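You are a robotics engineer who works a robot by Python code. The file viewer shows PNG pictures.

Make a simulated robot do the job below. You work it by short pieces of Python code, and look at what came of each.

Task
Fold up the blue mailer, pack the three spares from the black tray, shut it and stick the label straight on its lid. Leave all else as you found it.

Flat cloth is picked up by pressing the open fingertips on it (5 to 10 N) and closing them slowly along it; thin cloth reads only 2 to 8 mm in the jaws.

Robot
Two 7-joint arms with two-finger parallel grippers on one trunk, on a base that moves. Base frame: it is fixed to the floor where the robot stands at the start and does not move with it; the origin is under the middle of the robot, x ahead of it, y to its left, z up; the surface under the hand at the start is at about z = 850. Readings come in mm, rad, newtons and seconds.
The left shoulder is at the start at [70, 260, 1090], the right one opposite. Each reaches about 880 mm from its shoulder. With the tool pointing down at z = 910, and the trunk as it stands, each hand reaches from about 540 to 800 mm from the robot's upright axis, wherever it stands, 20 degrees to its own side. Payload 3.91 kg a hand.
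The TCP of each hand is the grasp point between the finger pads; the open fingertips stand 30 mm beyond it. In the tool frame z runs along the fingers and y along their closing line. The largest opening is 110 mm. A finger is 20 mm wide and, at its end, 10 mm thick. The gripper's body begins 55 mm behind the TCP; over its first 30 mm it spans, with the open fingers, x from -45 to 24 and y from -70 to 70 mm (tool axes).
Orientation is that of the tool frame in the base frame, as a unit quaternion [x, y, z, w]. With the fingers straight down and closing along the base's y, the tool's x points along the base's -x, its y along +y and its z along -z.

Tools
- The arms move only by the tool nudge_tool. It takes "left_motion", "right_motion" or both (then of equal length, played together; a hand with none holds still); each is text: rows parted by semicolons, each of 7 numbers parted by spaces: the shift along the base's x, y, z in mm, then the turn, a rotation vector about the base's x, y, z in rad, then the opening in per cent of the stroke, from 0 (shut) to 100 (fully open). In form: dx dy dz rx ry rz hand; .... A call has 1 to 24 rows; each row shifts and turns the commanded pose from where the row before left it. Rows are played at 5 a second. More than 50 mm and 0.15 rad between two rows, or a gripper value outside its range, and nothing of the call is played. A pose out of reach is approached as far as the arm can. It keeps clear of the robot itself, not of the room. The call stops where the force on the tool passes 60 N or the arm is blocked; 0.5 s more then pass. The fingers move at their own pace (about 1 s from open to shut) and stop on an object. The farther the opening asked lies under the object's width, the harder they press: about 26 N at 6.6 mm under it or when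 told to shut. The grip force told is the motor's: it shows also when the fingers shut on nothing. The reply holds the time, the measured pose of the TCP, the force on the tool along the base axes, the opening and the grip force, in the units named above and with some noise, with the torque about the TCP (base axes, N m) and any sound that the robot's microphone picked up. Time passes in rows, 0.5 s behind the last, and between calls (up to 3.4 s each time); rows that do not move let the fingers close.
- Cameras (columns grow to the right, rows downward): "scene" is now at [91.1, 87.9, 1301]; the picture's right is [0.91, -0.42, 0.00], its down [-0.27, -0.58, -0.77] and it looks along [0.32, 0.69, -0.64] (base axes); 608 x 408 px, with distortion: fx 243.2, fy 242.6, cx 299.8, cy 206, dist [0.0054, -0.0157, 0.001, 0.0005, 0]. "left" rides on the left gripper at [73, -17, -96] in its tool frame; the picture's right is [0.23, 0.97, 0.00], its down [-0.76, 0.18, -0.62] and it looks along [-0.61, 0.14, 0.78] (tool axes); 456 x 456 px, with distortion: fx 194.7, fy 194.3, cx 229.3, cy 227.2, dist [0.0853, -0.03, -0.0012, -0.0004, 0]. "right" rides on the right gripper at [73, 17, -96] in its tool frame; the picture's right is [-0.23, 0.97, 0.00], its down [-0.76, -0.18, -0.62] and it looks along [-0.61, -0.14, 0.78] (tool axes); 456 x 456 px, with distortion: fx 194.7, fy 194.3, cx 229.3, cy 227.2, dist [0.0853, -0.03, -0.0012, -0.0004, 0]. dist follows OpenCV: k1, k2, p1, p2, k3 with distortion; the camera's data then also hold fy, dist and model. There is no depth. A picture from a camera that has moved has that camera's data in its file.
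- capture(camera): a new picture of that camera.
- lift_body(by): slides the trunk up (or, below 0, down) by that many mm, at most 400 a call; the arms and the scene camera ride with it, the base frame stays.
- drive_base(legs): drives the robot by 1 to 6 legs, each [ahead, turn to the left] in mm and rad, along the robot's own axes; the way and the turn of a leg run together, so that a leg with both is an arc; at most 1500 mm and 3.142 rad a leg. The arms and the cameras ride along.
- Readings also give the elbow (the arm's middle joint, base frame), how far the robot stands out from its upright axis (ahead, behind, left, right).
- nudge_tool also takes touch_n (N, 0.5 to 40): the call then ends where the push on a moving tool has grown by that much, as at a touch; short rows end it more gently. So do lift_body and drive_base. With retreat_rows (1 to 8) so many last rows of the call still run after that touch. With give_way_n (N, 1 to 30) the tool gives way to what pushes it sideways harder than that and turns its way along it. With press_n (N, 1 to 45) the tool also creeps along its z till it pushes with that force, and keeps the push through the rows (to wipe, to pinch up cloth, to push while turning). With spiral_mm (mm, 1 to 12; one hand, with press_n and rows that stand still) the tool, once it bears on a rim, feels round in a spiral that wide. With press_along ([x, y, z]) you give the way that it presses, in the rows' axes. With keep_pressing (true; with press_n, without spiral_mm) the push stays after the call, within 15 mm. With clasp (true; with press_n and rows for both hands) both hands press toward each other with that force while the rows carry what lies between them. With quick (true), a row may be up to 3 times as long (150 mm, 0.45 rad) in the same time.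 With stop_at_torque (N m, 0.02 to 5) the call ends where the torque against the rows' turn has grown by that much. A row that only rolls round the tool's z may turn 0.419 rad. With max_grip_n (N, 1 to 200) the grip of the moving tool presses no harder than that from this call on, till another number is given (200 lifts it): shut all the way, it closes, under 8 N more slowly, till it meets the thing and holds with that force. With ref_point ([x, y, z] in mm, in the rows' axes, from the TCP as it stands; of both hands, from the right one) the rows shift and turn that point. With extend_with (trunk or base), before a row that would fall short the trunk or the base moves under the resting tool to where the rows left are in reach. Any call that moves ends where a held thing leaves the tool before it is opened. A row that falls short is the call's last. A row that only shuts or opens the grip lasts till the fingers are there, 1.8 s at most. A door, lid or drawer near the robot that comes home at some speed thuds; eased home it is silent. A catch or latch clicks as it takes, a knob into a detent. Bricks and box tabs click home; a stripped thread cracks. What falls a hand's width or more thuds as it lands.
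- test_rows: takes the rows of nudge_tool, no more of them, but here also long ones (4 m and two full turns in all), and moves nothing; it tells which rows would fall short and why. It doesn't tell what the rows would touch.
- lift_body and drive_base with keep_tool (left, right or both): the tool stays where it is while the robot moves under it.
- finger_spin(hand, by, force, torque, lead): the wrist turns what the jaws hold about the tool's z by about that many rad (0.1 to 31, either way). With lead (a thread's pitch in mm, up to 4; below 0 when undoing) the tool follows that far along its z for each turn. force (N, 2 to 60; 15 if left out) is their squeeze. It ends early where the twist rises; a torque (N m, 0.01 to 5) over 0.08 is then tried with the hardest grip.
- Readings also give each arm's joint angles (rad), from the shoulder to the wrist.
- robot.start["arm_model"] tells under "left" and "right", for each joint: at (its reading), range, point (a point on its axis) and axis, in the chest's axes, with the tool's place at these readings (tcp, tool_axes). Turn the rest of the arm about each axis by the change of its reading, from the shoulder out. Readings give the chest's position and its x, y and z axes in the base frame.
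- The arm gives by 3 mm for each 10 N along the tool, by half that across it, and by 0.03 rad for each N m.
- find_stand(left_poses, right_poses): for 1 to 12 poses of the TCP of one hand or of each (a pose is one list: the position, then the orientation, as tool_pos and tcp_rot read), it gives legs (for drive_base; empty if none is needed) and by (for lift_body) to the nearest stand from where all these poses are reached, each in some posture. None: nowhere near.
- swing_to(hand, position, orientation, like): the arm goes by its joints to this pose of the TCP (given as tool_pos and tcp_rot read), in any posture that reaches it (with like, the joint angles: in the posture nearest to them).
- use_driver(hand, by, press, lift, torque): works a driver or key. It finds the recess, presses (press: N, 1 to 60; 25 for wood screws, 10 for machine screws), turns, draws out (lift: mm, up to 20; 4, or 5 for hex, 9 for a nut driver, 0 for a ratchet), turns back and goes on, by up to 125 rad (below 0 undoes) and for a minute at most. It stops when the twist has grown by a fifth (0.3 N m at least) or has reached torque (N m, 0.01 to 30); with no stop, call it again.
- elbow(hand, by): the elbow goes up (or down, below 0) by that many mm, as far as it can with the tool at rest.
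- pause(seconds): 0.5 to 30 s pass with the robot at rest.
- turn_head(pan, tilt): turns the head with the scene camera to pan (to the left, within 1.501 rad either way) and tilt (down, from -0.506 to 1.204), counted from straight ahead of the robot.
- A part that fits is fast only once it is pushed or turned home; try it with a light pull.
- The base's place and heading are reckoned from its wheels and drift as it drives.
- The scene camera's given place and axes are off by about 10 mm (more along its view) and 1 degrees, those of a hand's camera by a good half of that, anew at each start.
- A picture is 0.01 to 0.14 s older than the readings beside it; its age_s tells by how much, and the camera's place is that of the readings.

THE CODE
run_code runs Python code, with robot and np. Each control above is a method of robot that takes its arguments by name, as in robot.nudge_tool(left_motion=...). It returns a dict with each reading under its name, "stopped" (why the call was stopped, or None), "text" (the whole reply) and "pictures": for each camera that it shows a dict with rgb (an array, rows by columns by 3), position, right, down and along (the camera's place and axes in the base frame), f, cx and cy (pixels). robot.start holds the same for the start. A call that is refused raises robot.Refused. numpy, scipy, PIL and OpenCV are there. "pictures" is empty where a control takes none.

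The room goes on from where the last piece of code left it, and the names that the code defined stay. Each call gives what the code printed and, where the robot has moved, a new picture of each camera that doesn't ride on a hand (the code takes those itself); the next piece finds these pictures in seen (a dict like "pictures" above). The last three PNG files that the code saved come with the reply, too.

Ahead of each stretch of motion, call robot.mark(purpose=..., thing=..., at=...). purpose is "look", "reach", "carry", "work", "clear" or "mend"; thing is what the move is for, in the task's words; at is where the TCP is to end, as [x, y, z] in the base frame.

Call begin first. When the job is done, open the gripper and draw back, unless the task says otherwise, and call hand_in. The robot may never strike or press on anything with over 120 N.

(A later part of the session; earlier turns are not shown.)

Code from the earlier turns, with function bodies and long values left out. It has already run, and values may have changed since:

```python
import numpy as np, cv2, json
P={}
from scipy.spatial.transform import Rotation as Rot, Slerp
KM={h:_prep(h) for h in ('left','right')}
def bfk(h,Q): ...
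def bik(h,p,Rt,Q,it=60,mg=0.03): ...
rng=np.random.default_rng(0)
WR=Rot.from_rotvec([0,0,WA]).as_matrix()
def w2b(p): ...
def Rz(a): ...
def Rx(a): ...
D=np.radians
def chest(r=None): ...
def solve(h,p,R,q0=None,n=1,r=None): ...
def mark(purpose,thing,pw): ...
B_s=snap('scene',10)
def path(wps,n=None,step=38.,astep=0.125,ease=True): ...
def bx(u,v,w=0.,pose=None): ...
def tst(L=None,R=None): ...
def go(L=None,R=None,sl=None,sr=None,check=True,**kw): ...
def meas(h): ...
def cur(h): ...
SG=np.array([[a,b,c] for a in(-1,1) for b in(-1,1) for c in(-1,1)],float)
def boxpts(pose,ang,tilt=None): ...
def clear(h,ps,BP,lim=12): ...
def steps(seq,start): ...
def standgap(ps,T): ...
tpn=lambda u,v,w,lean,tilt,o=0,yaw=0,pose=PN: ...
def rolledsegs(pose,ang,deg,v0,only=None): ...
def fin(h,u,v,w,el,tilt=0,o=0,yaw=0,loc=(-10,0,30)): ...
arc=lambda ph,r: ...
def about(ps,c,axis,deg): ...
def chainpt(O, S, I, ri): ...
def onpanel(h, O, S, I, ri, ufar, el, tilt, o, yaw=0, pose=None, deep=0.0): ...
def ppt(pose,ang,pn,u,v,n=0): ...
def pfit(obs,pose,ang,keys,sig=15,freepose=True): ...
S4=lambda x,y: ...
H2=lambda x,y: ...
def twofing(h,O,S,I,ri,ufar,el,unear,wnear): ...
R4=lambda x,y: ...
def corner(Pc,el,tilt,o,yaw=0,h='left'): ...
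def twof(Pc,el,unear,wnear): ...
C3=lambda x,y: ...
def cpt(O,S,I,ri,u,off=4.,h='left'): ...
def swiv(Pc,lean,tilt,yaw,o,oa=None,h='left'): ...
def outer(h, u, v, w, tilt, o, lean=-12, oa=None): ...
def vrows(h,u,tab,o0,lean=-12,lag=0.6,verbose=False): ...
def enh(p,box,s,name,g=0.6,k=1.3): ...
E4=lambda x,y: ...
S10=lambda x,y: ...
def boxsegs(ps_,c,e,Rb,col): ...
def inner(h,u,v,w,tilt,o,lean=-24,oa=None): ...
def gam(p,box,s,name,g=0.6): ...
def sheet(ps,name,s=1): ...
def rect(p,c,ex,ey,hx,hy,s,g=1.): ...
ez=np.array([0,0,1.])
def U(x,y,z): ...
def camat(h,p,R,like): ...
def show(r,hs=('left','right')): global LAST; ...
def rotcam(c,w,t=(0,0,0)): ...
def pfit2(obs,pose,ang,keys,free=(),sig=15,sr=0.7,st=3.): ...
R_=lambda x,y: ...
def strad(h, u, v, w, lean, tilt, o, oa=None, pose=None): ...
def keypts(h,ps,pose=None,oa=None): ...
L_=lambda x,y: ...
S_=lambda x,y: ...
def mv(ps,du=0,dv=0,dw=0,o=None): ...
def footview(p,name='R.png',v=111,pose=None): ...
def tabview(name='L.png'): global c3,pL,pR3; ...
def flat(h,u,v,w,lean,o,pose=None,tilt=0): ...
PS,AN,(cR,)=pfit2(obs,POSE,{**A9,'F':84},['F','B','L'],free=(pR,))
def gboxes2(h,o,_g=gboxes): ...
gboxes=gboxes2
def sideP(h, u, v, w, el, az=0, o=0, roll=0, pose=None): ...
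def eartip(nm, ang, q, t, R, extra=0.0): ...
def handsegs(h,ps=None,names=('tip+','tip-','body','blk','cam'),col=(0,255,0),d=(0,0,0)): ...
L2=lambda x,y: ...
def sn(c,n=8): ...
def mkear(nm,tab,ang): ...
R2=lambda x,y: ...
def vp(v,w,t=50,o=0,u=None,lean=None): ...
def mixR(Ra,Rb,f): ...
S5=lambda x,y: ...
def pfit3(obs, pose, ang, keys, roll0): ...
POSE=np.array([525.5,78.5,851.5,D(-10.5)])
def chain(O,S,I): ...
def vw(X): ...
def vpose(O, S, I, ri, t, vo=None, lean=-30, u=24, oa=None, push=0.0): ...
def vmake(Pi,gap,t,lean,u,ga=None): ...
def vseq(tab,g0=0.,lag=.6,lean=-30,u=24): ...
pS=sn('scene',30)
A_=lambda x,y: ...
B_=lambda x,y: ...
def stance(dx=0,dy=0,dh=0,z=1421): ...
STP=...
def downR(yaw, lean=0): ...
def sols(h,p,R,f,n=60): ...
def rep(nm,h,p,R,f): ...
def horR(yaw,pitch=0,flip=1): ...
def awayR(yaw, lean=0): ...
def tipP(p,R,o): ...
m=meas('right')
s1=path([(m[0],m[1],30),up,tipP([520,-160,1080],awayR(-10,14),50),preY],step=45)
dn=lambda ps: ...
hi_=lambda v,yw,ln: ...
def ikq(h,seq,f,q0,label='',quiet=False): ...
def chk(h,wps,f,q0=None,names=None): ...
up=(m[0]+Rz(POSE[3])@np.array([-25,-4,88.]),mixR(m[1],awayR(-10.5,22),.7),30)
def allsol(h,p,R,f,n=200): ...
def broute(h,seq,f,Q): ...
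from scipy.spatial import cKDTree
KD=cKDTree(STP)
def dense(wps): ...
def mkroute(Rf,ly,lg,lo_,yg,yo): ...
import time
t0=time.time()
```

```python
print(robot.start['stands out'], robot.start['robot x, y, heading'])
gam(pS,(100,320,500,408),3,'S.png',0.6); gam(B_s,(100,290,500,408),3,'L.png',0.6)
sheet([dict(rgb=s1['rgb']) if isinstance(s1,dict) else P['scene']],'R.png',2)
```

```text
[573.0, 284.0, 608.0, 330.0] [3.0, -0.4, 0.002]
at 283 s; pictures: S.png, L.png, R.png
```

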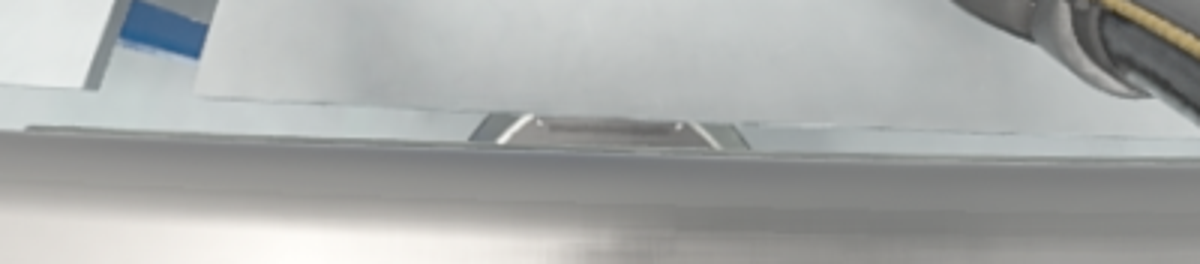

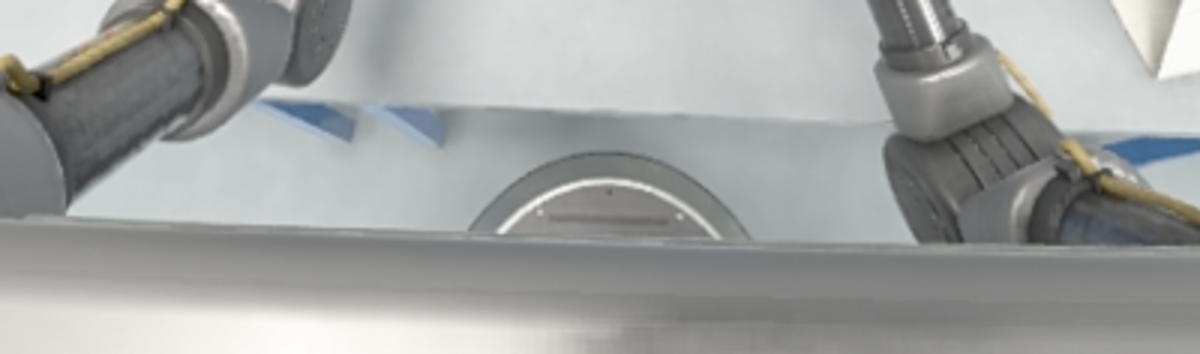

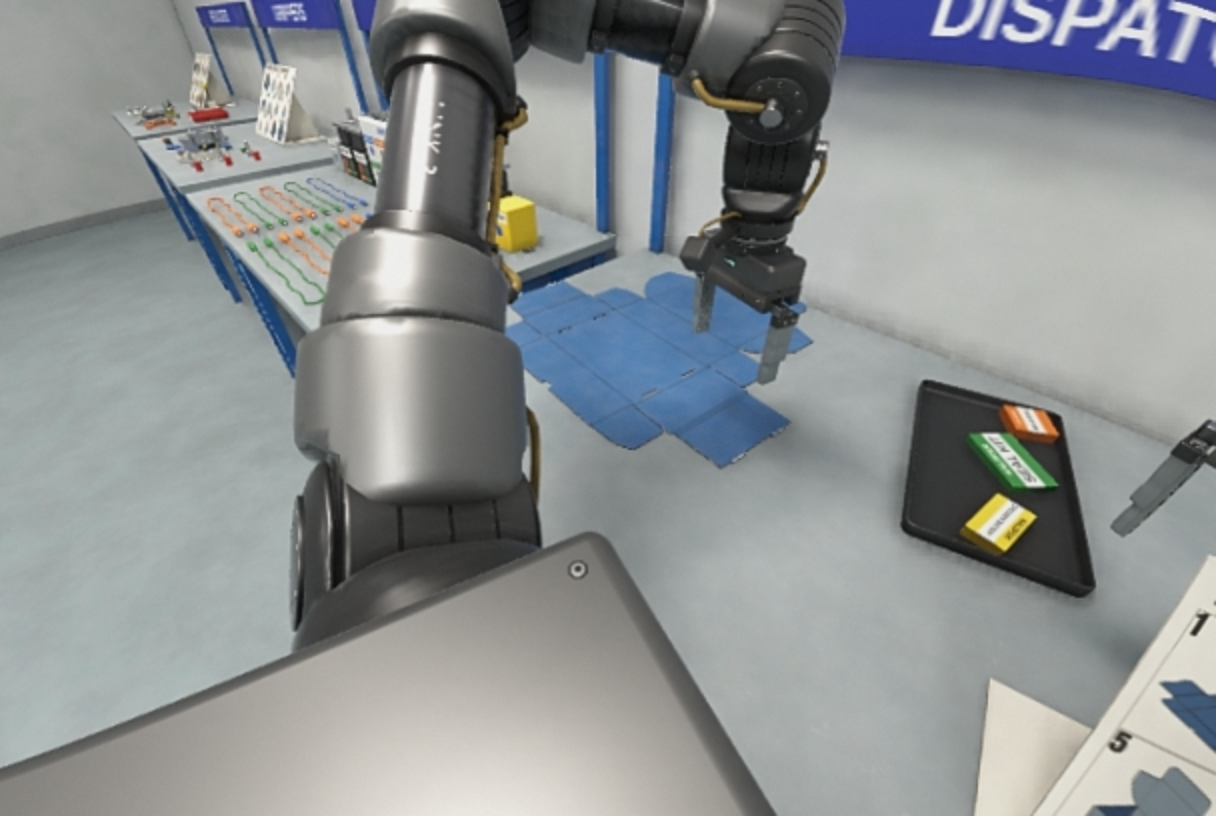

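```python
ZT=1290; f20=stance(dh=20,z=ZT)
preY=tipP([622,-431,945],awayR(-10,10),62)
Q,ep,er,ps_=solve('right',preY[0],preY[1],[2.04,1.55,-2.26,1.94,-1.25,-0.2,-0.68],r=f20); qf=Q[0]; print(qf.round(2),ep,ps_[0].round(0).tolist())
preYh=(preY[0]+[0,0,1421-ZT],preY[1],62); q=qf
for dh in np.linspace(20,0,9): q=solve('right',preYh[0],preYh[1],q,r=stance(dh=dh))[0][0]
qlike=q; print('like',qlike.round(2))
m=meas('right'); c0=cur('right')
upR=(m[0]+Rz(POSE[3])@np.array([-28,-6,92.]),mixR(m[1],awayR(-10.5,24),.8),30)
w1=(m[0]+[0,0,3],m[1],30)
sR=[((c0[0]+w1[0])/2+[0,0,-2],m[1],22),w1]+path([w1,(m[0]-m[1][:,2]*40,mixR(m[1],upR[1],.35),30),upR],n=6)
AN.update(Or=90,Sr=90,Ir=90,eBr=90,eFr=90,dl=18); BP=boxpts(POSE,AN)
for x in sR[1:]: print('R',clear('right',x,BP,8))
qa,_=ikq('right',sR,stance(),LAST['right_joint angles'])
c,Rc=chest(); Qs=np.linspace(qa,qlike,12); T_,R_m,ps_,_=bfk('right',Qs); T_=T_@Rc.T+c; ps_=ps_@Rc.T+c
for i in range(12): print(T_[i].round(0),(Rc@R_m[i])[:,2].round(2),'elbow',ps_[i,3].round(0),'stand %.0f'%standgap(ps_[i],T_[i]),clear('right',(T_[i],Rc@R_m[i],30),BP,25))
mL=meas('left'); upL=(mL[0]+Rz(POSE[3])@np.array([-35,75,125.]),about(mL,mL[0],Rz(POSE[3])[:,0],-22)[1],24)
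w1=(mL[0]+[0,0,1],mL[1],24)
sL=[(cur('left')[0]+[0,0,2],mL[1],20),w1]+path([w1,(mL[0]-mL[1][:,2]*68,mL[1],24),upL],n=6)
for x in sL[1:]: print('L',clear('left',x,BP,8))
q,_=ikq('left',sL,stance(),LAST['left_joint angles'])
for dh,z in((7,1421),(14,1421),(20,1421),(20,1350),(20,ZT)): q,_=ikq('left',[upL],stance(dh=dh,z=z),q,'%d %d'%(dh,z))
```

```text
[ 2.04  1.55 -2.26  1.95 -1.26 -0.21 -0.68] [0.] [[206.0, -156.0, 1290.0], [231.0, -223.0, 1290.0], [271.0, -329.0, 1291.0], [394.0, -566.0, 1287.0], [582.0, -434.0, 1239.0], [584.0, -424.0, 1162.0], [594.0, -426.0, 1107.0]]
like [ 1.83  0.9  -2.23  1.71 -1.01 -0.04 -0.61]
R table 15(tip-) blk/Ir:-1 blk/Sr:-1 blk/Or:0 blk/eFr:2 tip-/Ir:5 fing+/Or:6 fing+/Sr:6
R table 24(tip-) fing+/Or:5 fing+/Sr:5 tip+/Or:7
R table 42(tip-) tip+/Or:4 tip+/Sr:4 fing+/Or:4 fing+/Sr:4
R table 61(tip-) tip+/Or:8 tip+/Sr:8
R table 81(tip-) 
R table 99(tip-) 
R table 107(tip-) 
           q [ 0.35  0.14 -1.04  1.95 -0.16 -1.89 -1.79] err 0.0 margin 0.12(j6) dq 0.08 stand 246 elbow [ 289. -288. 1071.]
[481. -36. 990.] [ 0.41 -0.11 -0.9 ] elbow [ 289. -288. 1071.] stand 254 table 107(tip-) 
[ 523.  -28. 1002.] [ 0.57 -0.03 -0.82] elbow [ 331. -312. 1094.] stand 218 table 121(tip+) 
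[ 557.  -25. 1011.] [ 0.66  0.06 -0.75] elbow [ 369. -336. 1124.] stand 185 table 131(tip+) tip+/dr:7 tip+/L:8 tip-/L:17
[ 584.  -32. 1015.] [ 0.7   0.14 -0.7 ] elbow [ 400. -361. 1159.] stand 164 table 136(tip+) tip+/dr:-6 tip-/L:-5 fing+/dr:-2 tip+/L:2 fing+/L:3 fing-/L:11 cam/T:20
[ 607.  -51. 1017.] [ 0.69  0.2  -0.69] elbow [ 425. -385. 1198.] stand 162 table 139(tip+) fing-/L:-7 fing+/dr:-6 tip-/L:-4 car/dr:1 fing-/dr:5 tip-/dr:5 body/dr:8
[ 627.  -82. 1017.] [ 0.66  0.23 -0.71] elbow [ 443. -409. 1240.] stand 179 table 139(tip-) fing-/dr:-7 car/dr:-4 body/dr:0 car/dr:0 fing+/dr:4 body/L:8 blk/dr:9
[ 644. -126. 1019.] [ 0.61  0.22 -0.76] elbow [ 453. -433. 1283.] stand 209 table 140(tip-) body/dr:2 car/dr:4 fing-/dr:6 blk/dr:14
[ 655. -181. 1026.] [ 0.55  0.18 -0.82] elbow [ 456. -456. 1326.] stand 241 table 145(tip-) 
[ 660. -244. 1038.] [ 0.48  0.11 -0.87] elbow [ 451. -479. 1368.] stand 268 table 156(tip-) 
[ 656. -309. 1056.] [ 0.39  0.05 -0.92] elbow [ 439. -501. 1406.] stand 261 table 174(tip-) 
[ 642. -373. 1079.] [ 0.28 -0.01 -0.96] elbow [ 420. -521. 1441.] stand 226 table 198(tip-) 
[ 617. -430. 1106.] [ 0.17 -0.03 -0.98] elbow [ 397. -541. 1470.] stand 187 table 224(tip-) 
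L table 18(tip+) blk/Il:-0 blk/Sl:-0 blk/Ol:-0 blk/eFl:2 tip+/Il:5 fing+/Il:5 fing+/Sl:5
L table 39(tip+) tip+/Il:7 fing+/Il:7 fing+/Sl:7
L table 72(tip+) tip+/Il:6 tip+/Sl:6
L table 97(tip-) 
L table 117(tip-) 
L table 131(tip-) 
L table 136(tip-) 
           q [ 1.3   1.07 -1.98  2.08 -0.39 -0.41 -0.99] err 0.0 margin 0.39(j4) dq 0.18  elbow [ 341.  578. 1355.]
  7 1421   q [ 1.33  0.9  -1.96  1.99 -0.45 -0.36 -0.97] err 0.0 margin 0.52(j4) dq 0.17  elbow [ 325.  571. 1350.]
  14 1421  q [ 1.35  0.73 -1.94  1.89 -0.49 -0.3  -0.97] err 0.0 margin 0.62(j3) dq 0.17  elbow [ 307.  561. 1346.]
  20 1421  q [ 1.36  0.59 -1.93  1.79 -0.52 -0.24 -0.98] err 0.0 margin 0.63(j3) dq 0.14  elbow [ 291.  550. 1343.]
  20 1350  q [ 1.5   0.62 -1.89  1.91 -0.64 -0.21 -0.84] err 0.0 margin 0.60(j4) dq 0.14  elbow [ 289.  560. 1320.]
  20 1290  q [ 1.62  0.63 -1.84  1.98 -0.74 -0.15 -0.72] err 0.0 margin 0.53(j4) dq 0.12  elbow [ 286.  564. 1301.]
at 283 s; pictures: none, as the robot has not moved
```

```python
mid=(np.array([490,-175,1035.]),awayR(-10.3,24),50)
w1=(m[0]+[0,0,3],m[1],30)
sR=[((c0[0]+w1[0])/2+[0,0,-2],m[1],22),w1]+path([w1,(m[0]-m[1][:,2]*40,mixR(m[1],upR[1],.35),30),upR,mid],n=10)
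print(steps(sR,c0))
for x in sR[2:]: print('R',clear('right',x,BP,8))
qa,_=ikq('right',sR,stance(),LAST['right_joint angles'])
Qs=np.linspace(qa,qlike,12); T_,R_m,ps_,_=bfk('right',Qs); T_=T_@Rc.T+c; ps_=ps_@Rc.T+c
for i in range(12): print(T_[i].round(0),(Rc@R_m[i])[:,2].round(2),'elbow',ps_[i,3].round(0),'stand %.0f'%standgap(ps_[i],T_[i]),clear('right',(T_[i],Rc@R_m[i],50),BP,50))
w1=(mL[0]+[0,0,1],mL[1],24)
sL=[(cur('left')[0]+[0,0,2],mL[1],20),w1]+path([w1,(mL[0]-mL[1][:,2]*68,mL[1],24),upL],n=8)
print(tst(sL,sR))
```

```text
(np.float64(33.65079449106211), 0.05553776443045534)
R table 28(tip-) fing+/Or:4 fing+/Sr:4 tip+/Or:6
R table 53(tip-) tip+/Or:6 tip+/Sr:6 fing+/Or:7 fing+/Sr:7
R table 84(tip-) 
R table 108(tip-) 
R table 122(tip-) 
R table 134(tip-) 
R table 143(tip-) 
R table 150(tip-) 
R table 153(tip-) 
R table 154(tip+) 
           q [ 0.13  0.3  -0.62  2.25  0.04 -1.9  -2.34] err 0.0 margin 0.06(j6) dq 0.13 stand 238 elbow [ 219. -354. 1061.]
[ 490. -175. 1035.] [ 0.4  -0.07 -0.91] elbow [ 219. -354. 1061.] stand 241 table 154(tip-) 
[ 540. -141. 1060.] [ 0.59 -0.02 -0.81] elbow [ 270. -370. 1080.] stand 202 table 179(tip+) tip-/dr:18 fing-/dr:40
[ 575. -109. 1081.] [ 0.71  0.08 -0.7 ] elbow [ 316. -387. 1107.] stand 169 table 201(tip+) tip-/dr:1 tip+/dr:22 tip-/L:24 tip-/T:28 fing-/dr:31 fing-/L:33 fing-/T:34
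[ 598.  -83. 1093.] [ 0.76  0.19 -0.62] elbow [ 355. -404. 1140.] stand 142 table 214(tip+) tip-/L:-2 tip-/T:2 tip-/dr:2 fing-/T:6 fing-/L:18 fing-/dr:22 tip+/dr:30
[ 613.  -71. 1094.] [ 0.76  0.29 -0.59] elbow [ 388. -421. 1178.] stand 134 table 216(tip+) tip-/T:-6 fing-/T:-4 tip-/L:1 fing-/L:8 tip-/dr:11 fing-/dr:15 car/T:32
[ 624.  -77. 1085.] [ 0.72  0.35 -0.6 ] elbow [ 413. -439. 1220.] stand 152 table 208(tip+) fing-/L:-1 fing-/T:-1 tip-/L:1 tip-/T:3 fing-/dr:7 tip-/dr:7 car/T:25
[ 635. -102. 1073.] [ 0.65  0.36 -0.66] elbow [ 430. -456. 1265.] stand 186 table 195(tip+) fing-/dr:11 tip-/dr:15 fing-/L:24 fing-/T:27 body/T:28 tip-/L:28 tip-/T:31
[ 644. -147. 1063.] [ 0.58  0.33 -0.75] elbow [ 439. -474. 1310.] stand 225 table 183(tip+) fing-/dr:28 tip-/dr:33 car/dr:46 body/dr:47
[ 650. -209. 1059.] [ 0.5   0.25 -0.83] elbow [ 439. -491. 1355.] stand 258 table 177(tip+) 
[ 650. -281. 1065.] [ 0.4   0.15 -0.9 ] elbow [ 432. -508. 1397.] stand 270 table 182(tip+) 
[ 639. -357. 1081.] [ 0.29  0.04 -0.95] elbow [ 417. -525. 1436.] stand 232 table 199(tip+) 
[ 617. -430. 1106.] [ 0.17 -0.03 -0.98] elbow [ 397. -541. 1470.] stand 187 table 224(tip-) 
every row is in reach
at 283 s; pictures: scene
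```

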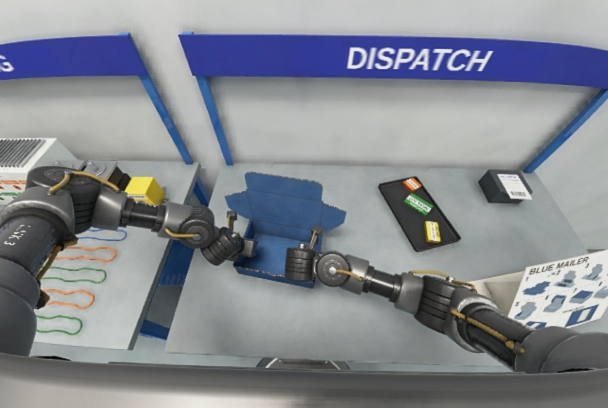

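```python
def selfmotion(h,ps,q,f,dz,n=40):
    c,Rc=chest(f); out=[]; q=np.array(q,float)
    for k in range(n*4):
        T,R,pp,ax=bfk(h,q[None]); J=np.concatenate([np.cross(ax[0],T[0]-pp[0])/300,ax[0]],1).T
        nv=np.linalg.svd(J)[2][-1]; e0=(pp[0,3]@Rc.T+c)
        e1=bfk(h,(q+1e-3*nv)[None])[2][0,3]@Rc.T+c
        if k==0: z0=e0[2]
        if abs(e1[2]-e0[2])<2e-3: break
        nv*=np.sign((e1[2]-e0[2])*dz)
        Q,ep,er,pp=solve(h,ps[0],ps[1],q+.04*nv,r=f); q=Q[0]; out.append((q,pp[0,3],standgap(pp[0],ps[0])))
        if abs(pp[0,3,2]-z0)>=abs(dz) or ep[0]>1: break
    return out
w1=(m[0]+[0,0,3],m[1],30)
sR=[((c0[0]+w1[0])/2+[0,0,-2],m[1],22),w1]+path([w1,(m[0]-m[1][:,2]*40,mixR(m[1],upR[1],.35),30),upR],n=8)
qa,_=ikq('right',sR,stance(),LAST['right_joint angles'])
sm=selfmotion('right',upR,qa,stance(),450); print(len(sm),min(s[2] for s in sm))
toY=path([upR,(np.array([520,-215,1075.]),awayR(-10.2,18),50),preYh],step=45)
for q_,e_,g_ in sm[len(sm)//2::5]+[sm[-1]]:
    print('elbow',e_.round(0),q_.round(2)); ikq('right',toY,stance(),q_)
for x in toY[:6]: print(clear('right',x,BP,30))
```

```text
q [ 0.35  0.14 -1.04  1.95 -0.16 -1.89 -1.79] err 0.0 margin 0.12(j6) dq 0.06 stand 246 elbow [ 289. -288. 1071.]
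160 209.46951531796836
elbow [ 416. -289. 1157.] [ 0.82  0.16 -1.85  1.89  1.13 -1.98 -2.27]
           q [ 0.18  0.19 -0.57  2.2   0.   -1.98 -2.39] err 10.3 margin 0.03(j6) dq 0.68 stand 174 elbow [ 238. -314. 1057.]
elbow [ 416. -289. 1157.] [ 0.82  0.16 -1.85  1.89  1.13 -1.98 -2.27]
           q [ 0.18  0.19 -0.57  2.2   0.   -1.98 -2.39] err 10.3 margin 0.03(j6) dq 0.68 stand 174 elbow [ 238. -314. 1057.]
elbow [ 416. -289. 1157.] [ 0.82  0.16 -1.85  1.89  1.13 -1.98 -2.27]
           q [ 0.18  0.19 -0.57  2.2   0.   -1.98 -2.39] err 10.3 margin 0.03(j6) dq 0.68 stand 174 elbow [ 238. -314. 1057.]
elbow [ 416. -289. 1157.] [ 0.82  0.16 -1.85  1.89  1.13 -1.98 -2.27]
           q [ 0.18  0.19 -0.57  2.2   0.   -1.98 -2.39] err 10.3 margin 0.03(j6) dq 0.68 stand 174 elbow [ 238. -314. 1057.]
elbow [ 416. -289. 1157.] [ 0.82  0.16 -1.85  1.89  1.13 -1.98 -2.27]
           q [ 0.18  0.19 -0.57  2.2   0.   -1.98 -2.39] err 10.3 margin 0.03(j6) dq 0.68 stand 174 elbow [ 238. -314. 1057.]
elbow [ 416. -289. 1157.] [ 0.82  0.16 -1.85  1.89  1.13 -1.98 -2.27]
           q [ 0.18  0.19 -0.57  2.2   0.   -1.98 -2.39] err 10.3 margin 0.03(j6) dq 0.68 stand 174 elbow [ 238. -314. 1057.]
elbow [ 416. -289. 1157.] [ 0.82  0.16 -1.85  1.89  1.13 -1.98 -2.27]
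           q [ 0.18  0.19 -0.57  2.2   0.   -1.98 -2.39] err 10.3 margin 0.03(j6) dq 0.68 stand 174 elbow [ 238. -314. 1057.]
elbow [ 416. -289. 1157.] [ 0.82  0.16 -1.85  1.89  1.13 -1.98 -2.27]
           q [ 0.18  0.19 -0.57  2.2   0.   -1.98 -2.39] err 10.3 margin 0.03(j6) dq 0.68 stand 174 elbow [ 238. -314. 1057.]
elbow [ 416. -289. 1157.] [ 0.82  0.16 -1.85  1.89  1.13 -1.98 -2.27]
           q [ 0.18  0.19 -0.57  2.2   0.   -1.98 -2.39] err 10.3 margin 0.03(j6) dq 0.68 stand 174 elbow [ 238. -314. 1057.]
elbow [ 416. -289. 1157.] [ 0.82  0.16 -1.85  1.89  1.13 -1.98 -2.27]
           q [ 0.18  0.19 -0.57  2.2   0.   -1.98 -2.39] err 10.3 margin 0.03(j6) dq 0.68 stand 174 elbow [ 238. -314. 1057.]
elbow [ 416. -289. 1157.] [ 0.82  0.16 -1.85  1.89  1.13 -1.98 -2.27]
           q [ 0.18  0.19 -0.57  2.2   0.   -1.98 -2.39] err 10.3 margin 0.03(j6) dq 0.68 stand 174 elbow [ 238. -314. 1057.]
elbow [ 416. -289. 1157.] [ 0.82  0.16 -1.85  1.89  1.13 -1.98 -2.27]
           q [ 0.18  0.19 -0.57  2.2   0.   -1.98 -2.39] err 10.3 margin 0.03(j6) dq 0.68 stand 174 elbow [ 238. -314. 1057.]
elbow [ 416. -289. 1157.] [ 0.82  0.16 -1.85  1.89  1.13 -1.98 -2.27]
           q [ 0.18  0.19 -0.57  2.2   0.   -1.98 -2.39] err 10.3 margin 0.03(j6) dq 0.68 stand 174 elbow [ 238. -314. 1057.]
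elbow [ 416. -289. 1157.] [ 0.82  0.16 -1.85  1.89  1.13 -1.98 -2.27]
           q [ 0.18  0.19 -0.57  2.2   0.   -1.98 -2.39] err 10.3 margin 0.03(j6) dq 0.68 stand 174 elbow [ 238. -314. 1057.]
elbow [ 416. -289. 1157.] [ 0.82  0.16 -1.85  1.89  1.13 -1.98 -2.27]
           q [ 0.18  0.19 -0.57  2.2   0.   -1.98 -2.39] err 10.3 margin 0.03(j6) dq 0.68 stand 174 elbow [ 238. -314. 1057.]
elbow [ 416. -289. 1157.] [ 0.82  0.16 -1.85  1.89  1.13 -1.98 -2.27]
           q [ 0.18  0.19 -0.57  2.2   0.   -1.98 -2.39] err 10.3 margin 0.03(j6) dq 0.68 stand 174 elbow [ 238. -314. 1057.]
elbow [ 416. -289. 1157.] [ 0.82  0.16 -1.85  1.89  1.13 -1.98 -2.27]
           q [ 0.18  0.19 -0.57  2.2   0.   -1.98 -2.39] err 10.3 margin 0.03(j6) dq 0.68 stand 174 elbow [ 238. -314. 1057.]
table 119(tip-) 
table 139(tip-) 
table 157(tip-) 
table 172(tip-) 
table 185(tip-) 
table 194(tip-)
at 283 s; pictures: none, as the robot has not moved
```

```python
def selfmotion(h,ps,q,f,dz):
    c,Rc=chest(f); out=[]; q=np.array(q,float); zl=None
    for k in range(120):
        T,R,pp,ax=bfk(h,q[None]); J=np.concatenate([np.cross(ax[0],T[0]-pp[0])/300,ax[0]],1).T
        nv=np.linalg.svd(J)[2][-1]; e0=(pp[0,3]@Rc.T+c); e1=bfk(h,(q+1e-3*nv)[None])[2][0,3]@Rc.T+c
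        if k==0: z0=e0[2]
        nv*=np.sign((e1[2]-e0[2])*dz)
        Q,ep,er,pp=bik(h,Rc.T@(ps[0]-c),Rc.T@ps[1],(q+.06*nv)[None],it=6); pp=pp@Rc.T+c; q=Q[0]
        if ep[0]>1 or (pp[0,3,2]-e0[2])*np.sign(dz)<.3: break
        out.append((q,pp[0,3],standgap(pp[0],ps[0])))
        if abs(pp[0,3,2]-z0)>=abs(dz): break
    return out
for pos in ([490,-110,1010],[520,-200,1040],[560,-290,1070]):
  for tl_,ln in((15,15),(30,12),(30,0),(42,10)):
    R=Rx(D(tl_))@awayR(-10,ln); mid=(np.array(pos,float),R,45)
    q1,E=ikq('right',path([upR,mid],ease=False),stance(),qa,quiet=True)
    sm=selfmotion('right',mid,q1,stance(),450)
    if not sm: print(pos,tl_,ln,'stuck'); continue
    q2,E2=ikq('right',path([mid,preYh],ease=False),stance(),sm[-1][0],quiet=True)
    print(pos,tl_,ln,'E %.0f'%E,'elbow z',sm[0][1][2].round(),'->',sm[-1][1].round(),'gap %.0f'%min(s[2] for s in sm),sm[-1][0].round(2),'| end',q2.round(2),'%.0f'%E2)
```

```text
[490, -110, 1010] 15 15 E 0 elbow z 1046.0 -> [ 164. -124. 1067.] gap 344 [-0.04 -0.37  0.05  2.12 -0.5  -1.86 -2.58] | end [ 0.16 -0.19  0.19  2.09 -0.18 -1.98 -2.97] 17
[490, -110, 1010] 30 12 stuck
[490, -110, 1010] 30 0 stuck
[490, -110, 1010] 42 10 stuck
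[520, -200, 1040] 15 15 stuck
[520, -200, 1040] 30 12 stuck
[520, -200, 1040] 30 0 stuck
[520, -200, 1040] 42 10 stuck
[560, -290, 1070] 15 15 stuck
[560, -290, 1070] 30 12 stuck
[560, -290, 1070] 30 0 stuck
[560, -290, 1070] 42 10 stuck
at 283 s; pictures: none, as the robot has not moved
```

```python
def swivel(h,ps,f,n=300,show=True):
    Q=allsol(h,ps[0],ps[1],f,n); c,Rc=chest(f); pp=bfk(h,Q)[2]@Rc.T+c
    a_=pp[:,4]-pp[:,1]; a_/=np.linalg.norm(a_,axis=1)[:,None]; up_=ez-a_*a_[:,2:]; up_/=np.linalg.norm(up_,axis=1)[:,None]; out_=np.cross(a_,up_)*(1 if h=='right' else -1)
    e_=pp[:,3]-pp[:,1]; an=np.degrees(np.arctan2((e_*out_).sum(1),(e_*up_).sum(1)))
    o_=np.argsort(an)
    if show:
        for i in o_[::max(1,len(o_)//14)]: print('   %4.0f'%an[i],Q[i].round(2),pp[i,3].round(0),'%.0f'%standgap(pp[i],ps[0]))
    return Q[o_],an[o_]
for ps_ in (upR,(np.array([490,-110,1010.]),Rx(D(25))@awayR(-10,10),0),preYh):
    print(ps_[0]); swivel('right',ps_,stance())
```

```text
[481.403 -35.568 989.9  ]
   -175 [ 0.13 -0.15 -0.5   1.89 -1.13 -1.98 -1.43] [ 220. -191. 1056.] 367
     45 [ 1.61 -0.37 -2.44  1.9  -1.08 -0.49  0.89] [ 491. -104. 1411.] 458
     55 [ 1.53 -0.29 -2.32  1.89 -1.22 -0.53  0.84] [ 500. -130. 1386.] 456
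     64 [ 1.45 -0.23 -2.22  1.87 -1.35 -0.58  0.8 ] [ 504. -151. 1362.] 434
    105 [ 0.81  0.16 -1.84  1.9   1.13 -1.98 -2.27] [ 415. -290. 1156.] 224
    115 [ 0.71  0.19 -1.68  1.92  0.87 -1.94 -2.18] [ 389. -302. 1134.] 211
    119 [ 0.66  0.2  -1.6   1.93  0.74 -1.92 -2.14] [ 377. -306. 1124.] 209
    126 [ 0.59  0.21 -1.48  1.94  0.56 -1.91 -2.06] [ 358. -308. 1111.] 212
    132 [ 0.52  0.21 -1.36  1.94  0.37 -1.9  -1.99] [ 339. -308. 1098.] 219
    141 [ 0.43  0.18 -1.21  1.95  0.11 -1.89 -1.89] [ 314. -301. 1084.] 233
    145 [ 0.39  0.17 -1.12  1.95 -0.03 -1.89 -1.84] [ 301. -295. 1077.] 243
    151 [ 0.34  0.14 -1.03  1.95 -0.18 -1.89 -1.78] [ 287. -287. 1070.] 255
    156 [ 0.29  0.11 -0.94  1.94 -0.34 -1.89 -1.72] [ 274. -276. 1064.] 270
    164 [ 0.24  0.05 -0.81  1.94 -0.57 -1.91 -1.63] [ 256. -256. 1058.] 294
    168 [ 0.21  0.01 -0.74  1.93 -0.69 -1.92 -1.58] [ 247. -244. 1056.] 308
    175 [ 0.17 -0.05 -0.64  1.92 -0.88 -1.94 -1.51] [ 235. -223. 1054.] 332
    180 [ 0.15 -0.09 -0.57  1.91 -1.   -1.96 -1.47] [ 227. -208. 1054.] 349
[ 490. -110. 1010.]
     42 [ 1.66  0.32 -2.54  2.1  -0.22 -0.48  0.03] [ 510. -363. 1429.] 325
     49 [ 1.6   0.39 -2.41  2.1  -0.34 -0.48 -0.  ] [ 503. -386. 1409.] 315
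     58 [ 1.52  0.47 -2.26  2.09 -0.48 -0.49 -0.03] [ 493. -409. 1385.] 299
     67 [ 1.42  0.53 -2.1   2.09 -0.61 -0.5  -0.07] [ 480. -427. 1357.] 277
     79 [ 1.27  0.59 -1.86  2.08 -0.8  -0.52 -0.11] [ 460. -445. 1316.] 237
     87 [ 1.17  0.61 -1.7   2.08 -0.92 -0.54 -0.14] [ 446. -450. 1290.] 211
     93 [ 1.07  0.61 -1.56  2.07 -1.02 -0.56 -0.16] [ 434. -452. 1266.] 188
     99 [ 0.99  0.61 -1.44  2.07 -1.11 -0.57 -0.18] [ 423. -451. 1247.] 171
    107 [ 0.88  0.59 -1.26  2.06 -1.24 -0.6  -0.21] [ 407. -446. 1218.] 149
    119 [ 0.74  0.54 -1.03  2.05 -1.42 -0.64 -0.24] [ 385. -431. 1182.] 133
    172 [ 0.13  0.04 -0.53  2.07  1.03 -1.98  2.97] [ 220. -259. 1049.] 307
[ 616.87  -430.095 1105.544]
    -88 [ 1.5  -0.25  1.64  1.64  1.42 -0.24  0.37] [ 518. -197. 1392.] 187
    -76 [ 1.62 -0.23  1.85  1.67  1.25 -0.15  0.31] [ 520. -203. 1431.] 187
    -64 [ 1.73 -0.19  2.04  1.7   1.07 -0.06  0.25] [ 519. -217. 1468.] 187
    -55 [ 1.8  -0.14  2.18  1.72  0.94 -0.02  0.2 ] [ 517. -231. 1493.] 187
    -46 [ 1.88 -0.08  2.32  1.73  0.79  0.03  0.14] [ 512. -251. 1518.] 187
    -37 [ 1.94 -0.02  2.45  1.74  0.65  0.07  0.08] [ 506. -272. 1537.] 187
     29 [-1.05  2.54  0.23  1.76 -0.45  0.1  -0.39] [ 433. -470. 1554.] 187
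     37 [-1.08  2.45  0.37  1.75 -0.59  0.08 -0.44] [ 423. -491. 1538.] 187
     44 [-1.12  2.39  0.5   1.74 -0.7   0.05 -0.49] [ 415. -507. 1522.] 187
     50 [ 1.97  0.8  -2.52  1.73 -0.8   0.03 -0.53] [ 409. -520. 1507.] 187
     59 [ 1.88  0.87 -2.33  1.72 -0.94 -0.02 -0.59] [ 400. -535. 1482.] 187
     66 [ 1.8   0.91 -2.17  1.7  -1.04 -0.05 -0.63] [ 395. -544. 1462.] 187
     71 [ 1.72  0.94 -2.03  1.69 -1.12 -0.09 -0.66] [ 391. -549. 1445.] 187
     81 [ 1.57  0.97 -1.77  1.67 -1.26 -0.15 -0.71] [ 385. -555. 1415.] 187
     88 [ 1.45  0.97 -1.57  1.65 -1.36 -0.2  -0.74] [ 382. -556. 1393.] 187
     92 [ 1.36  0.97 -1.43  1.64 -1.43 -0.24 -0.76] [ 380. -555. 1377.] 187
at 283 s; pictures: none, as the robot has not moved
```

```python
for pos,t_,ln in(([485,-110,995],35,-28),([485,-130,1000],45,-25),([490,-160,1010],42,-20)):
    R=vp(0,0,t_,0,24,ln)[1]; mid=(np.array(pos,float),R,45)
    up1=(m[0]+Rz(POSE[3])@np.array([-28,-10,84.]),vp(0,0,2,0,24,-29)[1],30)
    sR=[((c0[0]+w1[0])/2+[0,0,-2],m[1],22),w1]+path([w1,(m[0]-m[1][:,2]*40,mixR(m[1],up1[1],.35),30),up1,mid],step=40,astep=.135)
    print(pos,len(sR),steps(sR,c0),[clear('right',x,BP,4)[15:] for x in sR[2:8]])
    qa,_=ikq('right',sR,stance(),LAST['right_joint angles'])
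    Qs=np.linspace(qa,qlike,8); T_,R_m,ps_,_=bfk('right',Qs); T_=T_@Rc.T+c; ps_=ps_@Rc.T+c
    for i in range(1,8): print('    ',T_[i].round(0),(Rc@R_m[i])[:,2].round(2),'elbow',ps_[i,3].round(0),'stand %.0f'%standgap(ps_[i],T_[i]),clear('right',(T_[i],Rc@R_m[i],45),BP,50)[15:60])
```

```text
[485, -110, 995] 11 (np.float64(35.4168794070602), 0.11392844591340677) ['fing+/Or:4 fing+/Sr:4', '', '', ' ', ' ', ' ']
           q [-0.1  -0.22  0.25  2.14 -1.44 -1.15 -1.6 ] err 0.0 margin 0.03(j5) dq 0.85 stand 215 elbow [ 137. -184. 1049.]
     [ 547.  -21. 1087.] [ 0.55  0.63 -0.55] elbow [ 241. -233. 1055.] stand 292  tip+/L:21 tip+/dr:23 tip+/T:31 fing+/dr:32 f
     [ 551.   36. 1128.] [ 0.42  0.73 -0.54] elbow [ 335. -283. 1093.] stand 241  tip+/T:28 body/T:32 fing+/T:34 tip+/L:34 car
     [ 548.   38. 1117.] [ 0.29  0.69 -0.66] elbow [ 409. -335. 1158.] stand 184  body/T:21 tip+/T:30 tip+/L:32 fing+/T:33 car
     [ 567.  -22. 1084.] [ 0.24  0.53 -0.81] elbow [ 454. -387. 1240.] stand 192  tip+/L:0 fing+/L:2 tip+/dr:4 fing+/T:5 tip+/
     [ 602. -137. 1066.] [ 0.23  0.31 -0.92] elbow [ 466. -441. 1328.] stand 251  tip-/dr:-5 fing-/dr:21 tip+/dr:47 tip-/L:48
     [ 627. -282. 1077.] [ 0.21  0.1  -0.97] elbow [ 445. -493. 1408.] stand 275  
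     [ 617. -430. 1106.] [ 0.17 -0.03 -0.98] elbow [ 397. -541. 1470.] stand 187  
[485, -130, 1000] 13 (np.float64(35.81273057611146), 0.1087495641622143) ['fing+/Or:4 fing+/Sr:4', '', '', ' ', ' ', ' ']
           q [-0.09  0.03  0.17  2.12 -1.4  -0.84 -1.34] err 0.0 margin 0.03(j5) dq 1.24 stand 212 elbow [ 141. -277. 1042.]
     [ 527.  -49. 1065.] [ 0.43  0.71 -0.55] elbow [ 244. -313. 1058.] stand 237  tip+/dr:39 tip+/L:43 fing+/dr:47
     [ 533.   -6. 1091.] [ 0.29  0.76 -0.59] elbow [ 333. -349. 1103.] stand 187  tip+/L:42 fing+/L:44 fing+/dr:44 fing+/T:45 
     [ 538.  -13. 1083.] [ 0.19  0.68 -0.71] elbow [ 400. -386. 1170.] stand 149  fing+/L:34 fing+/dr:34 tip+/L:35 fing+/T:36 
     [ 559.  -71. 1063.] [ 0.15  0.51 -0.85] elbow [ 441. -425. 1249.] stand 180  tip+/dr:2 fing+/dr:2 tip+/L:31 tip-/L:38 tip
     [ 592. -171. 1056.] [ 0.16  0.31 -0.94] elbow [ 453. -464. 1332.] stand 249  tip-/dr:16 fing-/dr:29
     [ 618. -298. 1073.] [ 0.18  0.11 -0.98] elbow [ 436. -503. 1408.] stand 258  
     [ 617. -430. 1106.] [ 0.17 -0.03 -0.98] elbow [ 397. -541. 1470.] stand 187  
[490, -160, 1010] 12 (np.float64(34.95000386585292), 0.11675521640117645) ['fing+/Or:4 fing+/Sr:4', '', '', ' ', ' ', ' ']
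           q [-0.22 -0.37 -0.07  2.21  0.01 -1.52 -2.97] err 8.3 margin 0.03(j7) dq 0.51 stand 224 elbow [ 101. -121. 1071.]
     [ 580.  -13. 1127.] [ 0.71  0.42 -0.56] elbow [ 203. -178. 1055.] stand 382  tip+/T:-6 tip+/L:10 fing+/T:11 tip-/T:12 tip
     [ 590.   75. 1201.] [ 0.72  0.61 -0.34] elbow [ 305. -237. 1078.] stand 293  tip+/T:21 fing+/T:34
     [ 571.  116. 1192.] [ 0.57  0.75 -0.33] elbow [ 391. -299. 1135.] stand 214  tip+/T:31 fing+/T:43
     [ 578.   74. 1129.] [ 0.43  0.73 -0.53] elbow [ 449. -363. 1218.] stand 191  tip+/T:4 fing+/T:9 body/T:11 tip+/L:22 car/T
     [ 616.  -56. 1075.] [ 0.37  0.52 -0.77] elbow [ 469. -426. 1313.] stand 240  tip-/L:-6 tip-/T:-4 fing-/T:-2 fing-/L:2 tip
     [ 644. -242. 1070.] [ 0.31  0.21 -0.93] elbow [ 449. -486. 1402.] stand 299  
     [ 617. -430. 1106.] [ 0.17 -0.03 -0.98] elbow [ 397. -541. 1470.] stand 187
at 283 s; pictures: none, as the robot has not moved
```

```python
BOXP=np.concatenate(list(BP.values())); KB=cKDTree(BOXP)
def handpts(h,o=30):
    return np.concatenate([c_+(np.r_[SG,np.zeros((1,3))]*e_)@Rb.T for n_,c_,e_,Rb in gboxes(h,o)])
HP=handpts('right',45)
def swingeval(qa,qb,f,n=14):
    c,Rc=chest(f); T_,R_m,pp,_=bfk('right',np.linspace(qa,qb,n)); T_=T_@Rc.T+c; pp=pp@Rc.T+c; R_m=Rc@R_m
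    H=T_[:,None]+np.einsum('nij,kj->nki',R_m,HP)
    arm=pp[:,3,None]+(pp[:,5,None]-pp[:,3,None])*np.linspace(0,1,6)[None,:,None]
    return KB.query(H.reshape(-1,3))[0].min(),KD.query(arm.reshape(-1,3))[0].min(),KD.query(H.reshape(-1,3))[0].min(),np.linalg.norm(np.diff(T_,axis=0),axis=1).sum(),T_
starts=[]
for d_,ln in (([-28,-6,92],24),([-50,-30,95],24),([-70,-60,95],18),([-60,-100,100],18)):
    u_=(m[0]+Rz(POSE[3])@np.array(d_,float),awayR(-10.5,ln),30)
    sq=path([w1,(m[0]-m[1][:,2]*40,mixR(m[1],u_[1],.3),30),(m[0]-m[1][:,2]*88,mixR(m[1],u_[1],.6),30),u_],step=40)
    q_,E=ikq('right',sq,stance(),LAST['right_joint angles'],str(d_))
    if E<1: starts.append((u_,q_,sq))
res=[]
for pos in ([440,-300,1120],[480,-340,1140],[420,-230,1080],[520,-400,1150],[450,-380,1190],[380,-250,1080]):
    for tl_ in (0,15):
        tg=(np.array(pos,float),Rx(D(tl_))@awayR(-10,10),45); Q,an=swivel('right',tg,stance(),120,False)
        for q_,a_ in zip(Q,an):
            if not(40<a_<95) or q_[0]<0: continue
            for k,(u_,qs,sq) in enumerate(starts):
                e=swingeval(qs,q_,stance())
                if e[0]>25 and e[1]>115 and e[2]>60: res.append((e[3]+np.linalg.norm(u_[0]-m[0])+np.linalg.norm(tg[0]-preYh[0]),k,pos,tl_,round(a_),q_,e[:3],tg))
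res.sort(key=lambda r:r[0])
for r_ in res[:10]: print(round(r_[0]),*r_[1:5],r_[5].round(2),np.round(r_[6]))
```

```text
[-28, -6, 92] q [ 0.32  0.14 -1.01  1.96 -0.14 -1.86 -1.82] err 0.0 margin 0.12(j6) dq 0.11 stand 247 elbow [ 280. -289. 1067.]
  [-50, -30, 95] q [ 0.28  0.21 -1.03  2.07 -0.14 -1.89 -1.8 ] err 0.0 margin 0.10(j6) dq 0.13 stand 245 elbow [ 265. -311. 1065.]
  [-70, -60, 95] q [ 0.14  0.2  -0.87  2.15 -0.11 -1.94 -1.97] err 0.0 margin 0.06(j6) dq 0.12 stand 250 elbow [ 218. -311. 1052.]
  [-60, -100, 100] q [ 0.08  0.25 -0.77  2.22 -0.06 -1.93 -2.11] err 0.0 margin 0.05(j6) dq 0.12 stand 250 elbow [ 199. -334. 1053.]
Traceback (most recent call last):
  File "code218", line 19, in <module>
    tg=(np.array(pos,float),Rx(D(tl_))@awayR(-10,10),45); Q,an=swivel('right',tg,stance(),120,False)
                                                               ~~~~~~^^^^^^^^^^^^^^^^^^^^^^^^^^^^^^^
  File "code216", line 2, in swivel
    Q=allsol(h,ps[0],ps[1],f,n); c,Rc=chest(f); pp=bfk(h,Q)[2]@Rc.T+c
                                                   ~~~^^^^^
  File "code7", line 12, in bfk
    d=(Q[:,i]-m['at'][i])[:,None,None]
       ~^^^^^
IndexError: too many indices for array: array is 1-dimensional, but 2 were indexed
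at 283 s; pictures: none, as the robot has not moved
```

```python
res=[]
for pos in ([440,-300,1120],[480,-340,1140],[420,-230,1080],[520,-400,1150],[450,-380,1190],[380,-250,1080],[480,-260,1060],[500,-330,1080]):
    for tl_ in (0,15,30):
        tg=(np.array(pos,float),Rx(D(tl_))@awayR(-10,10),45)
        try: Q,an=swivel('right',tg,stance(),100,False)
        except IndexError: continue
        for q_,a_ in zip(Q,an):
            if not(40<a_<105) or q_[0]<0: continue
            for k,(u_,qs,sq) in enumerate(starts):
                e=swingeval(qs,q_,stance())
                if e[0]>22 and e[1]>115 and e[2]>60: res.append((e[3]+np.linalg.norm(u_[0]-m[0])+np.linalg.norm(tg[0]-preYh[0]),k,pos,tl_,round(a_),q_,e[:3],tg))
res.sort(key=lambda r:r[0]); print(len(res))
for r_ in res[:12]: print(round(r_[0]),*r_[1:5],r_[5].round(2),np.round(r_[6]))
```

```text
139
637 2 [480, -260, 1060] 30 101 [ 0.68  1.03 -0.88  2.19 -1.2  -0.26 -0.49] [ 24. 156. 145.]
640 2 [480, -260, 1060] 30 97 [ 0.77  1.06 -1.02  2.19 -1.11 -0.25 -0.48] [ 26. 153. 145.]
645 3 [480, -260, 1060] 30 97 [ 0.77  1.06 -1.02  2.19 -1.11 -0.25 -0.48] [ 22. 157. 145.]
653 1 [480, -260, 1060] 15 77 [ 1.41  0.93 -1.83  2.26 -1.04 -0.4  -0.17] [ 24. 136. 169.]
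655 3 [480, -260, 1060] 30 90 [ 0.93  1.09 -1.25  2.19 -0.99 -0.24 -0.47] [ 26. 154. 145.]
659 1 [480, -260, 1060] 15 72 [ 1.5   0.91 -1.96  2.26 -0.96 -0.4  -0.16] [ 27. 138. 169.]
663 2 [480, -260, 1060] 15 100 [ 0.97  0.91 -1.18  2.25 -1.44 -0.42 -0.18] [ 26. 135. 169.]
667 1 [480, -260, 1060] 30 49 [ 1.77  0.94 -2.52  2.2  -0.31 -0.21 -0.41] [ 26. 145. 145.]
670 1 [420, -230, 1080] 30 99 [ 0.73  1.04 -0.97  2.45 -1.22 -0.37 -0.23] [ 32. 149. 178.]
671 1 [420, -230, 1080] 30 103 [ 0.65  1.01 -0.85  2.45 -1.29 -0.36 -0.23] [ 32. 153. 178.]
671 1 [420, -230, 1080] 30 94 [ 0.81  1.07 -1.11  2.45 -1.14 -0.38 -0.24] [ 32. 144. 178.]
673 1 [420, -230, 1080] 30 89 [ 0.94  1.09 -1.29  2.44 -1.04 -0.39 -0.25] [ 32. 138. 178.]
at 283 s; pictures: none, as the robot has not moved
```

```python
for r_ in [r for r in res if r[6][0]>42 and 50<r[4]<85][:8]: print(round(r_[0]),*r_[1:5],r_[5].round(2),np.round(r_[6]))
best=[r for r in res if r[6][0]>42 and 50<r[4]<85][0]
print(swingeval(starts[best[1]][1],best[5],stance())[4].round(0).tolist())
ikq('right',path([best[7],preYh],ease=False),stance(),best[5])
```

```text
729 3 [420, -230, 1080] 30 82 [ 1.12  1.1  -1.54  2.44 -0.92 -0.4  -0.26] [ 42. 143. 178.]
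738 3 [420, -230, 1080] 30 76 [ 1.26  1.1  -1.74  2.44 -0.81 -0.41 -0.27] [ 43. 137. 178.]
750 3 [420, -230, 1080] 30 70 [ 1.42  1.08 -1.96  2.43 -0.7  -0.42 -0.29] [ 47. 134. 178.]
766 3 [480, -260, 1060] 15 61 [ 1.67  0.84 -2.23  2.26 -0.77 -0.4  -0.16] [ 50. 136. 169.]
774 3 [420, -230, 1080] 30 58 [ 1.65  1.01 -2.31  2.43 -0.48 -0.43 -0.32] [ 58. 131. 178.]
789 3 [480, -260, 1060] 0 81 [ 1.42  0.7  -1.79  2.27 -1.43 -0.46  0.18] [ 56. 139. 186.]
792 3 [420, -230, 1080] 30 51 [ 1.75  0.94 -2.49  2.43 -0.35 -0.43 -0.33] [ 66. 133. 178.]
819 3 [480, -260, 1060] 0 71 [ 1.55  0.66 -2.    2.27 -1.27 -0.46  0.18] [ 62. 144. 186.]
[[433.0, -122.0, 998.0], [463.0, -117.0, 1016.0], [487.0, -110.0, 1035.0], [503.0, -103.0, 1052.0], [512.0, -98.0, 1067.0], [515.0, -95.0, 1078.0], [514.0, -95.0, 1085.0], [508.0, -101.0, 1088.0], [499.0, -111.0, 1088.0], [488.0, -127.0, 1086.0], [474.0, -147.0, 1083.0], [458.0, -172.0, 1081.0], [440.0, -200.0, 1080.0], [420.0, -230.0, 1080.0]]
           q [ 1.45  0.97 -1.58  1.65 -1.36 -0.2  -0.74] err 0.0 margin 0.11(j5) dq 0.13 stand 171 elbow [ 382. -556. 1394.]
at 283 s; pictures: none, as the robot has not moved
```

```python
u_,qs,sq=starts[3]
sR=[((c0[0]+w1[0])/2+[0,0,-2],m[1],22),(m[0]+[0,0,3],m[1],30)]
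w1R=sR[1]
sR+=path([w1R,(m[0]-m[1][:,2]*40+Rz(POSE[3])@[0,-3,0],mixR(m[1],u_[1],.3),30),(m[0]-m[1][:,2]*88+Rz(POSE[3])@[0,-10,0],mixR(m[1],u_[1],.6),30),u_],n=9)
sR[0]=((c0[0]+w1R[0])/2+[0,0,-2],m[1],22)
print(steps(sR,cur('right')),[clear('right',x,BP,3)[15:] for x in sR[2:8]],steps(sL,cur('left')))
mark('clear','mailer side walls: let go',u_[0])
r=go(L=sL,R=sR,max_grip_n=200)
pS=sn('scene',12); gam(pS,(200,160,420,320),5,'S.png',0.8)
print(swingeval(np.array(LAST['right_joint angles']),np.array([1.67,0.84,-2.23,2.26,-0.77,-0.4,-0.16]),stance())[:4])
```

```text
(np.float64(30.02621988115447), 0.05763761740981611) ['', '', '', '', ' ', ' '] (np.float64(29.40167964190474), 0.08959173175902656)
t 286.3 stopped: None chest z 1418.3
  L [ 529.7  276.1 1022.1] z [ 0.382 -0.409 -0.829] y [-0.161 -0.912  0.376] F [-0.1  0.3 -0.1] M [-0.01 -0.04 -0.02] op 26.3 0.1 q [ 1.29  1.07 -1.96  2.09 -0.41 -0.4  -0.99]
  R [ 432.2 -126.1  995.3] z [ 0.294 -0.063 -0.954] y [-0.177 -0.984  0.011] F [-0.4 -0.2  0.1] M [-0.02 -0.02  0.01] op 33.1 0.1 q [ 0.08  0.27 -0.78  2.23 -0.04 -1.93 -2.12]
(np.float64(47.221279844722964), np.float64(133.4736950414436), np.float64(171.40907899545465), np.float64(386.03306226949405))
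at 286 s; pictures: scene, S.png
```

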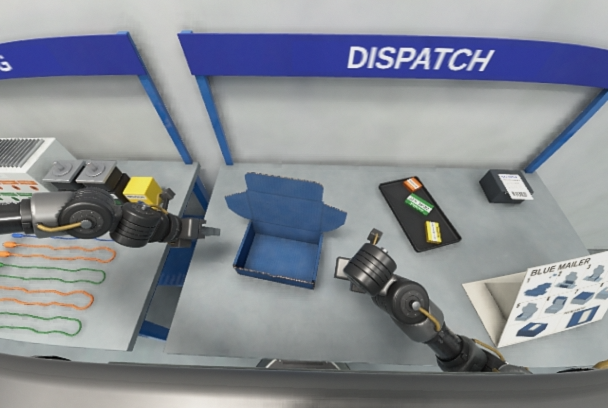

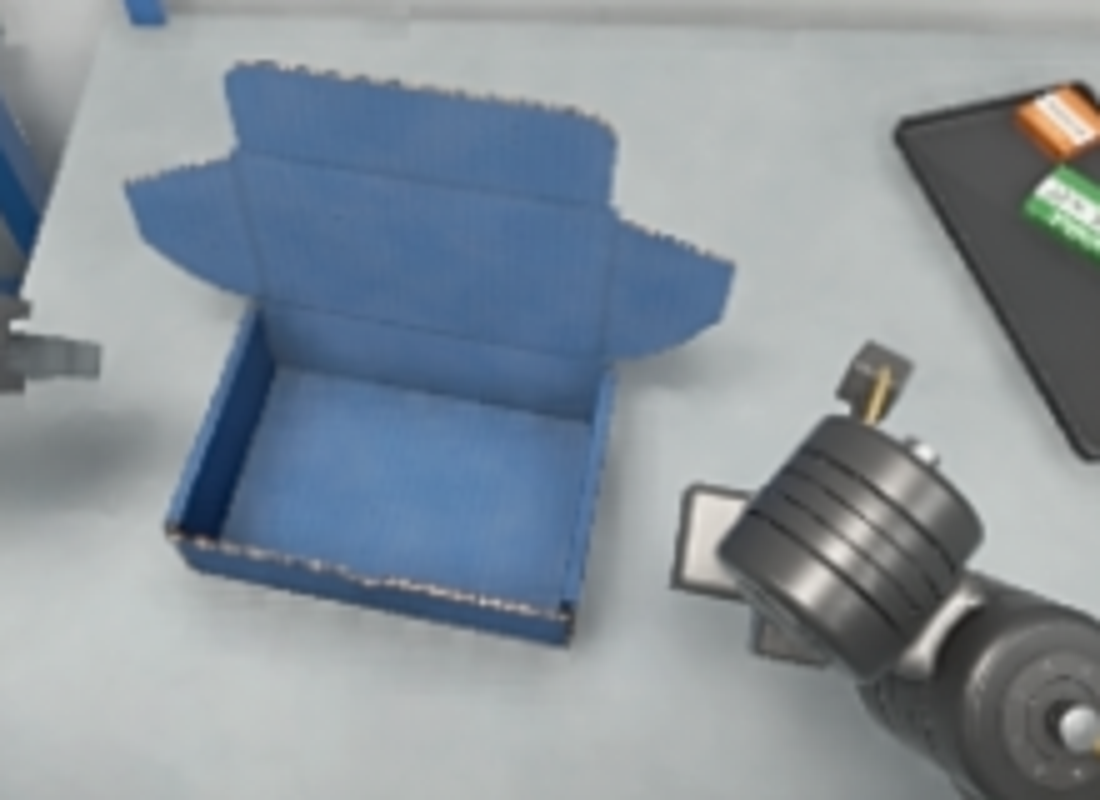

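```python
def swing(h,ps,like):
    r=robot.swing_to(hand=h,position=[float(v) for v in w2b(ps[0])],orientation=[float(v) for v in Rot.from_matrix(WR@ps[1]).as_quat()],like=[float(v) for v in like]); show(r); return r
tg=(np.array([480,-260,1060.]),Rx(D(15))@awayR(-10,10),30)
print(np.abs(WR@meas('right')[1]-Rot.from_quat(LAST['right_tcp_rot']).as_matrix()).max())
mark('reach','yellow spare in the tray',[630,-432,888])
r=swing('right',tg,[1.67,0.84,-2.23,2.26,-0.77,-0.4,-0.16])
sq=path([cur('right'),preYh],step=45); q,E=ikq('right',sq,stance(z=LAST['chest position'][2]),LAST['right_joint angles'])
for dh in (5,10,15,20): q,E=ikq('right',[preYh],stance(dh=dh),q,str(dh))
```

```text
2.220446049250313e-16
t 290.0 stopped: None chest z 1422.6
  L [ 531.1  276.4 1020.9] z [ 0.38  -0.409 -0.829] y [-0.161 -0.912  0.376] F [0.5 0.3 0.3] M [0.01 0.03 0.03] op 26.3 0.0 q [ 1.29  1.07 -1.96  2.08 -0.41 -0.4  -0.99]
  R [ 480.7 -259.9 1060.8] z [ 0.174  0.23  -0.957] y [-0.174 -0.95  -0.26 ] F [0.  0.1 0.2] M [ 0.01  0.03 -0.02] op 33.1 0.1 q [ 1.63  0.87 -2.17  2.28 -0.82 -0.41 -0.16]
           q [ 1.83  0.91 -2.23  1.73 -1.01 -0.05 -0.61] err 0.0 margin 0.28(j4) dq 0.11 stand 178 elbow [ 399. -543. 1470.]
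  5        q [ 1.88  1.06 -2.26  1.8  -1.04 -0.09 -0.6 ] err 0.0 margin 0.31(j3) dq 0.15 stand 187 elbow [ 403. -552. 1465.]
  10       q [ 1.94  1.21 -2.29  1.87 -1.08 -0.13 -0.61] err 0.0 margin 0.28(j3) dq 0.16 stand 187 elbow [ 404. -559. 1457.]
  15       q [ 2.01  1.38 -2.31  1.92 -1.16 -0.17 -0.64] err 0.0 margin 0.26(j3) dq 0.17 stand 187 elbow [ 401. -564. 1442.]
  20       q [ 2.09  1.57 -2.29  1.96 -1.28 -0.21 -0.68] err 0.0 margin 0.19(j5) dq 0.19 stand 187 elbow [ 394. -566. 1415.]
at 290 s; pictures: scene
```

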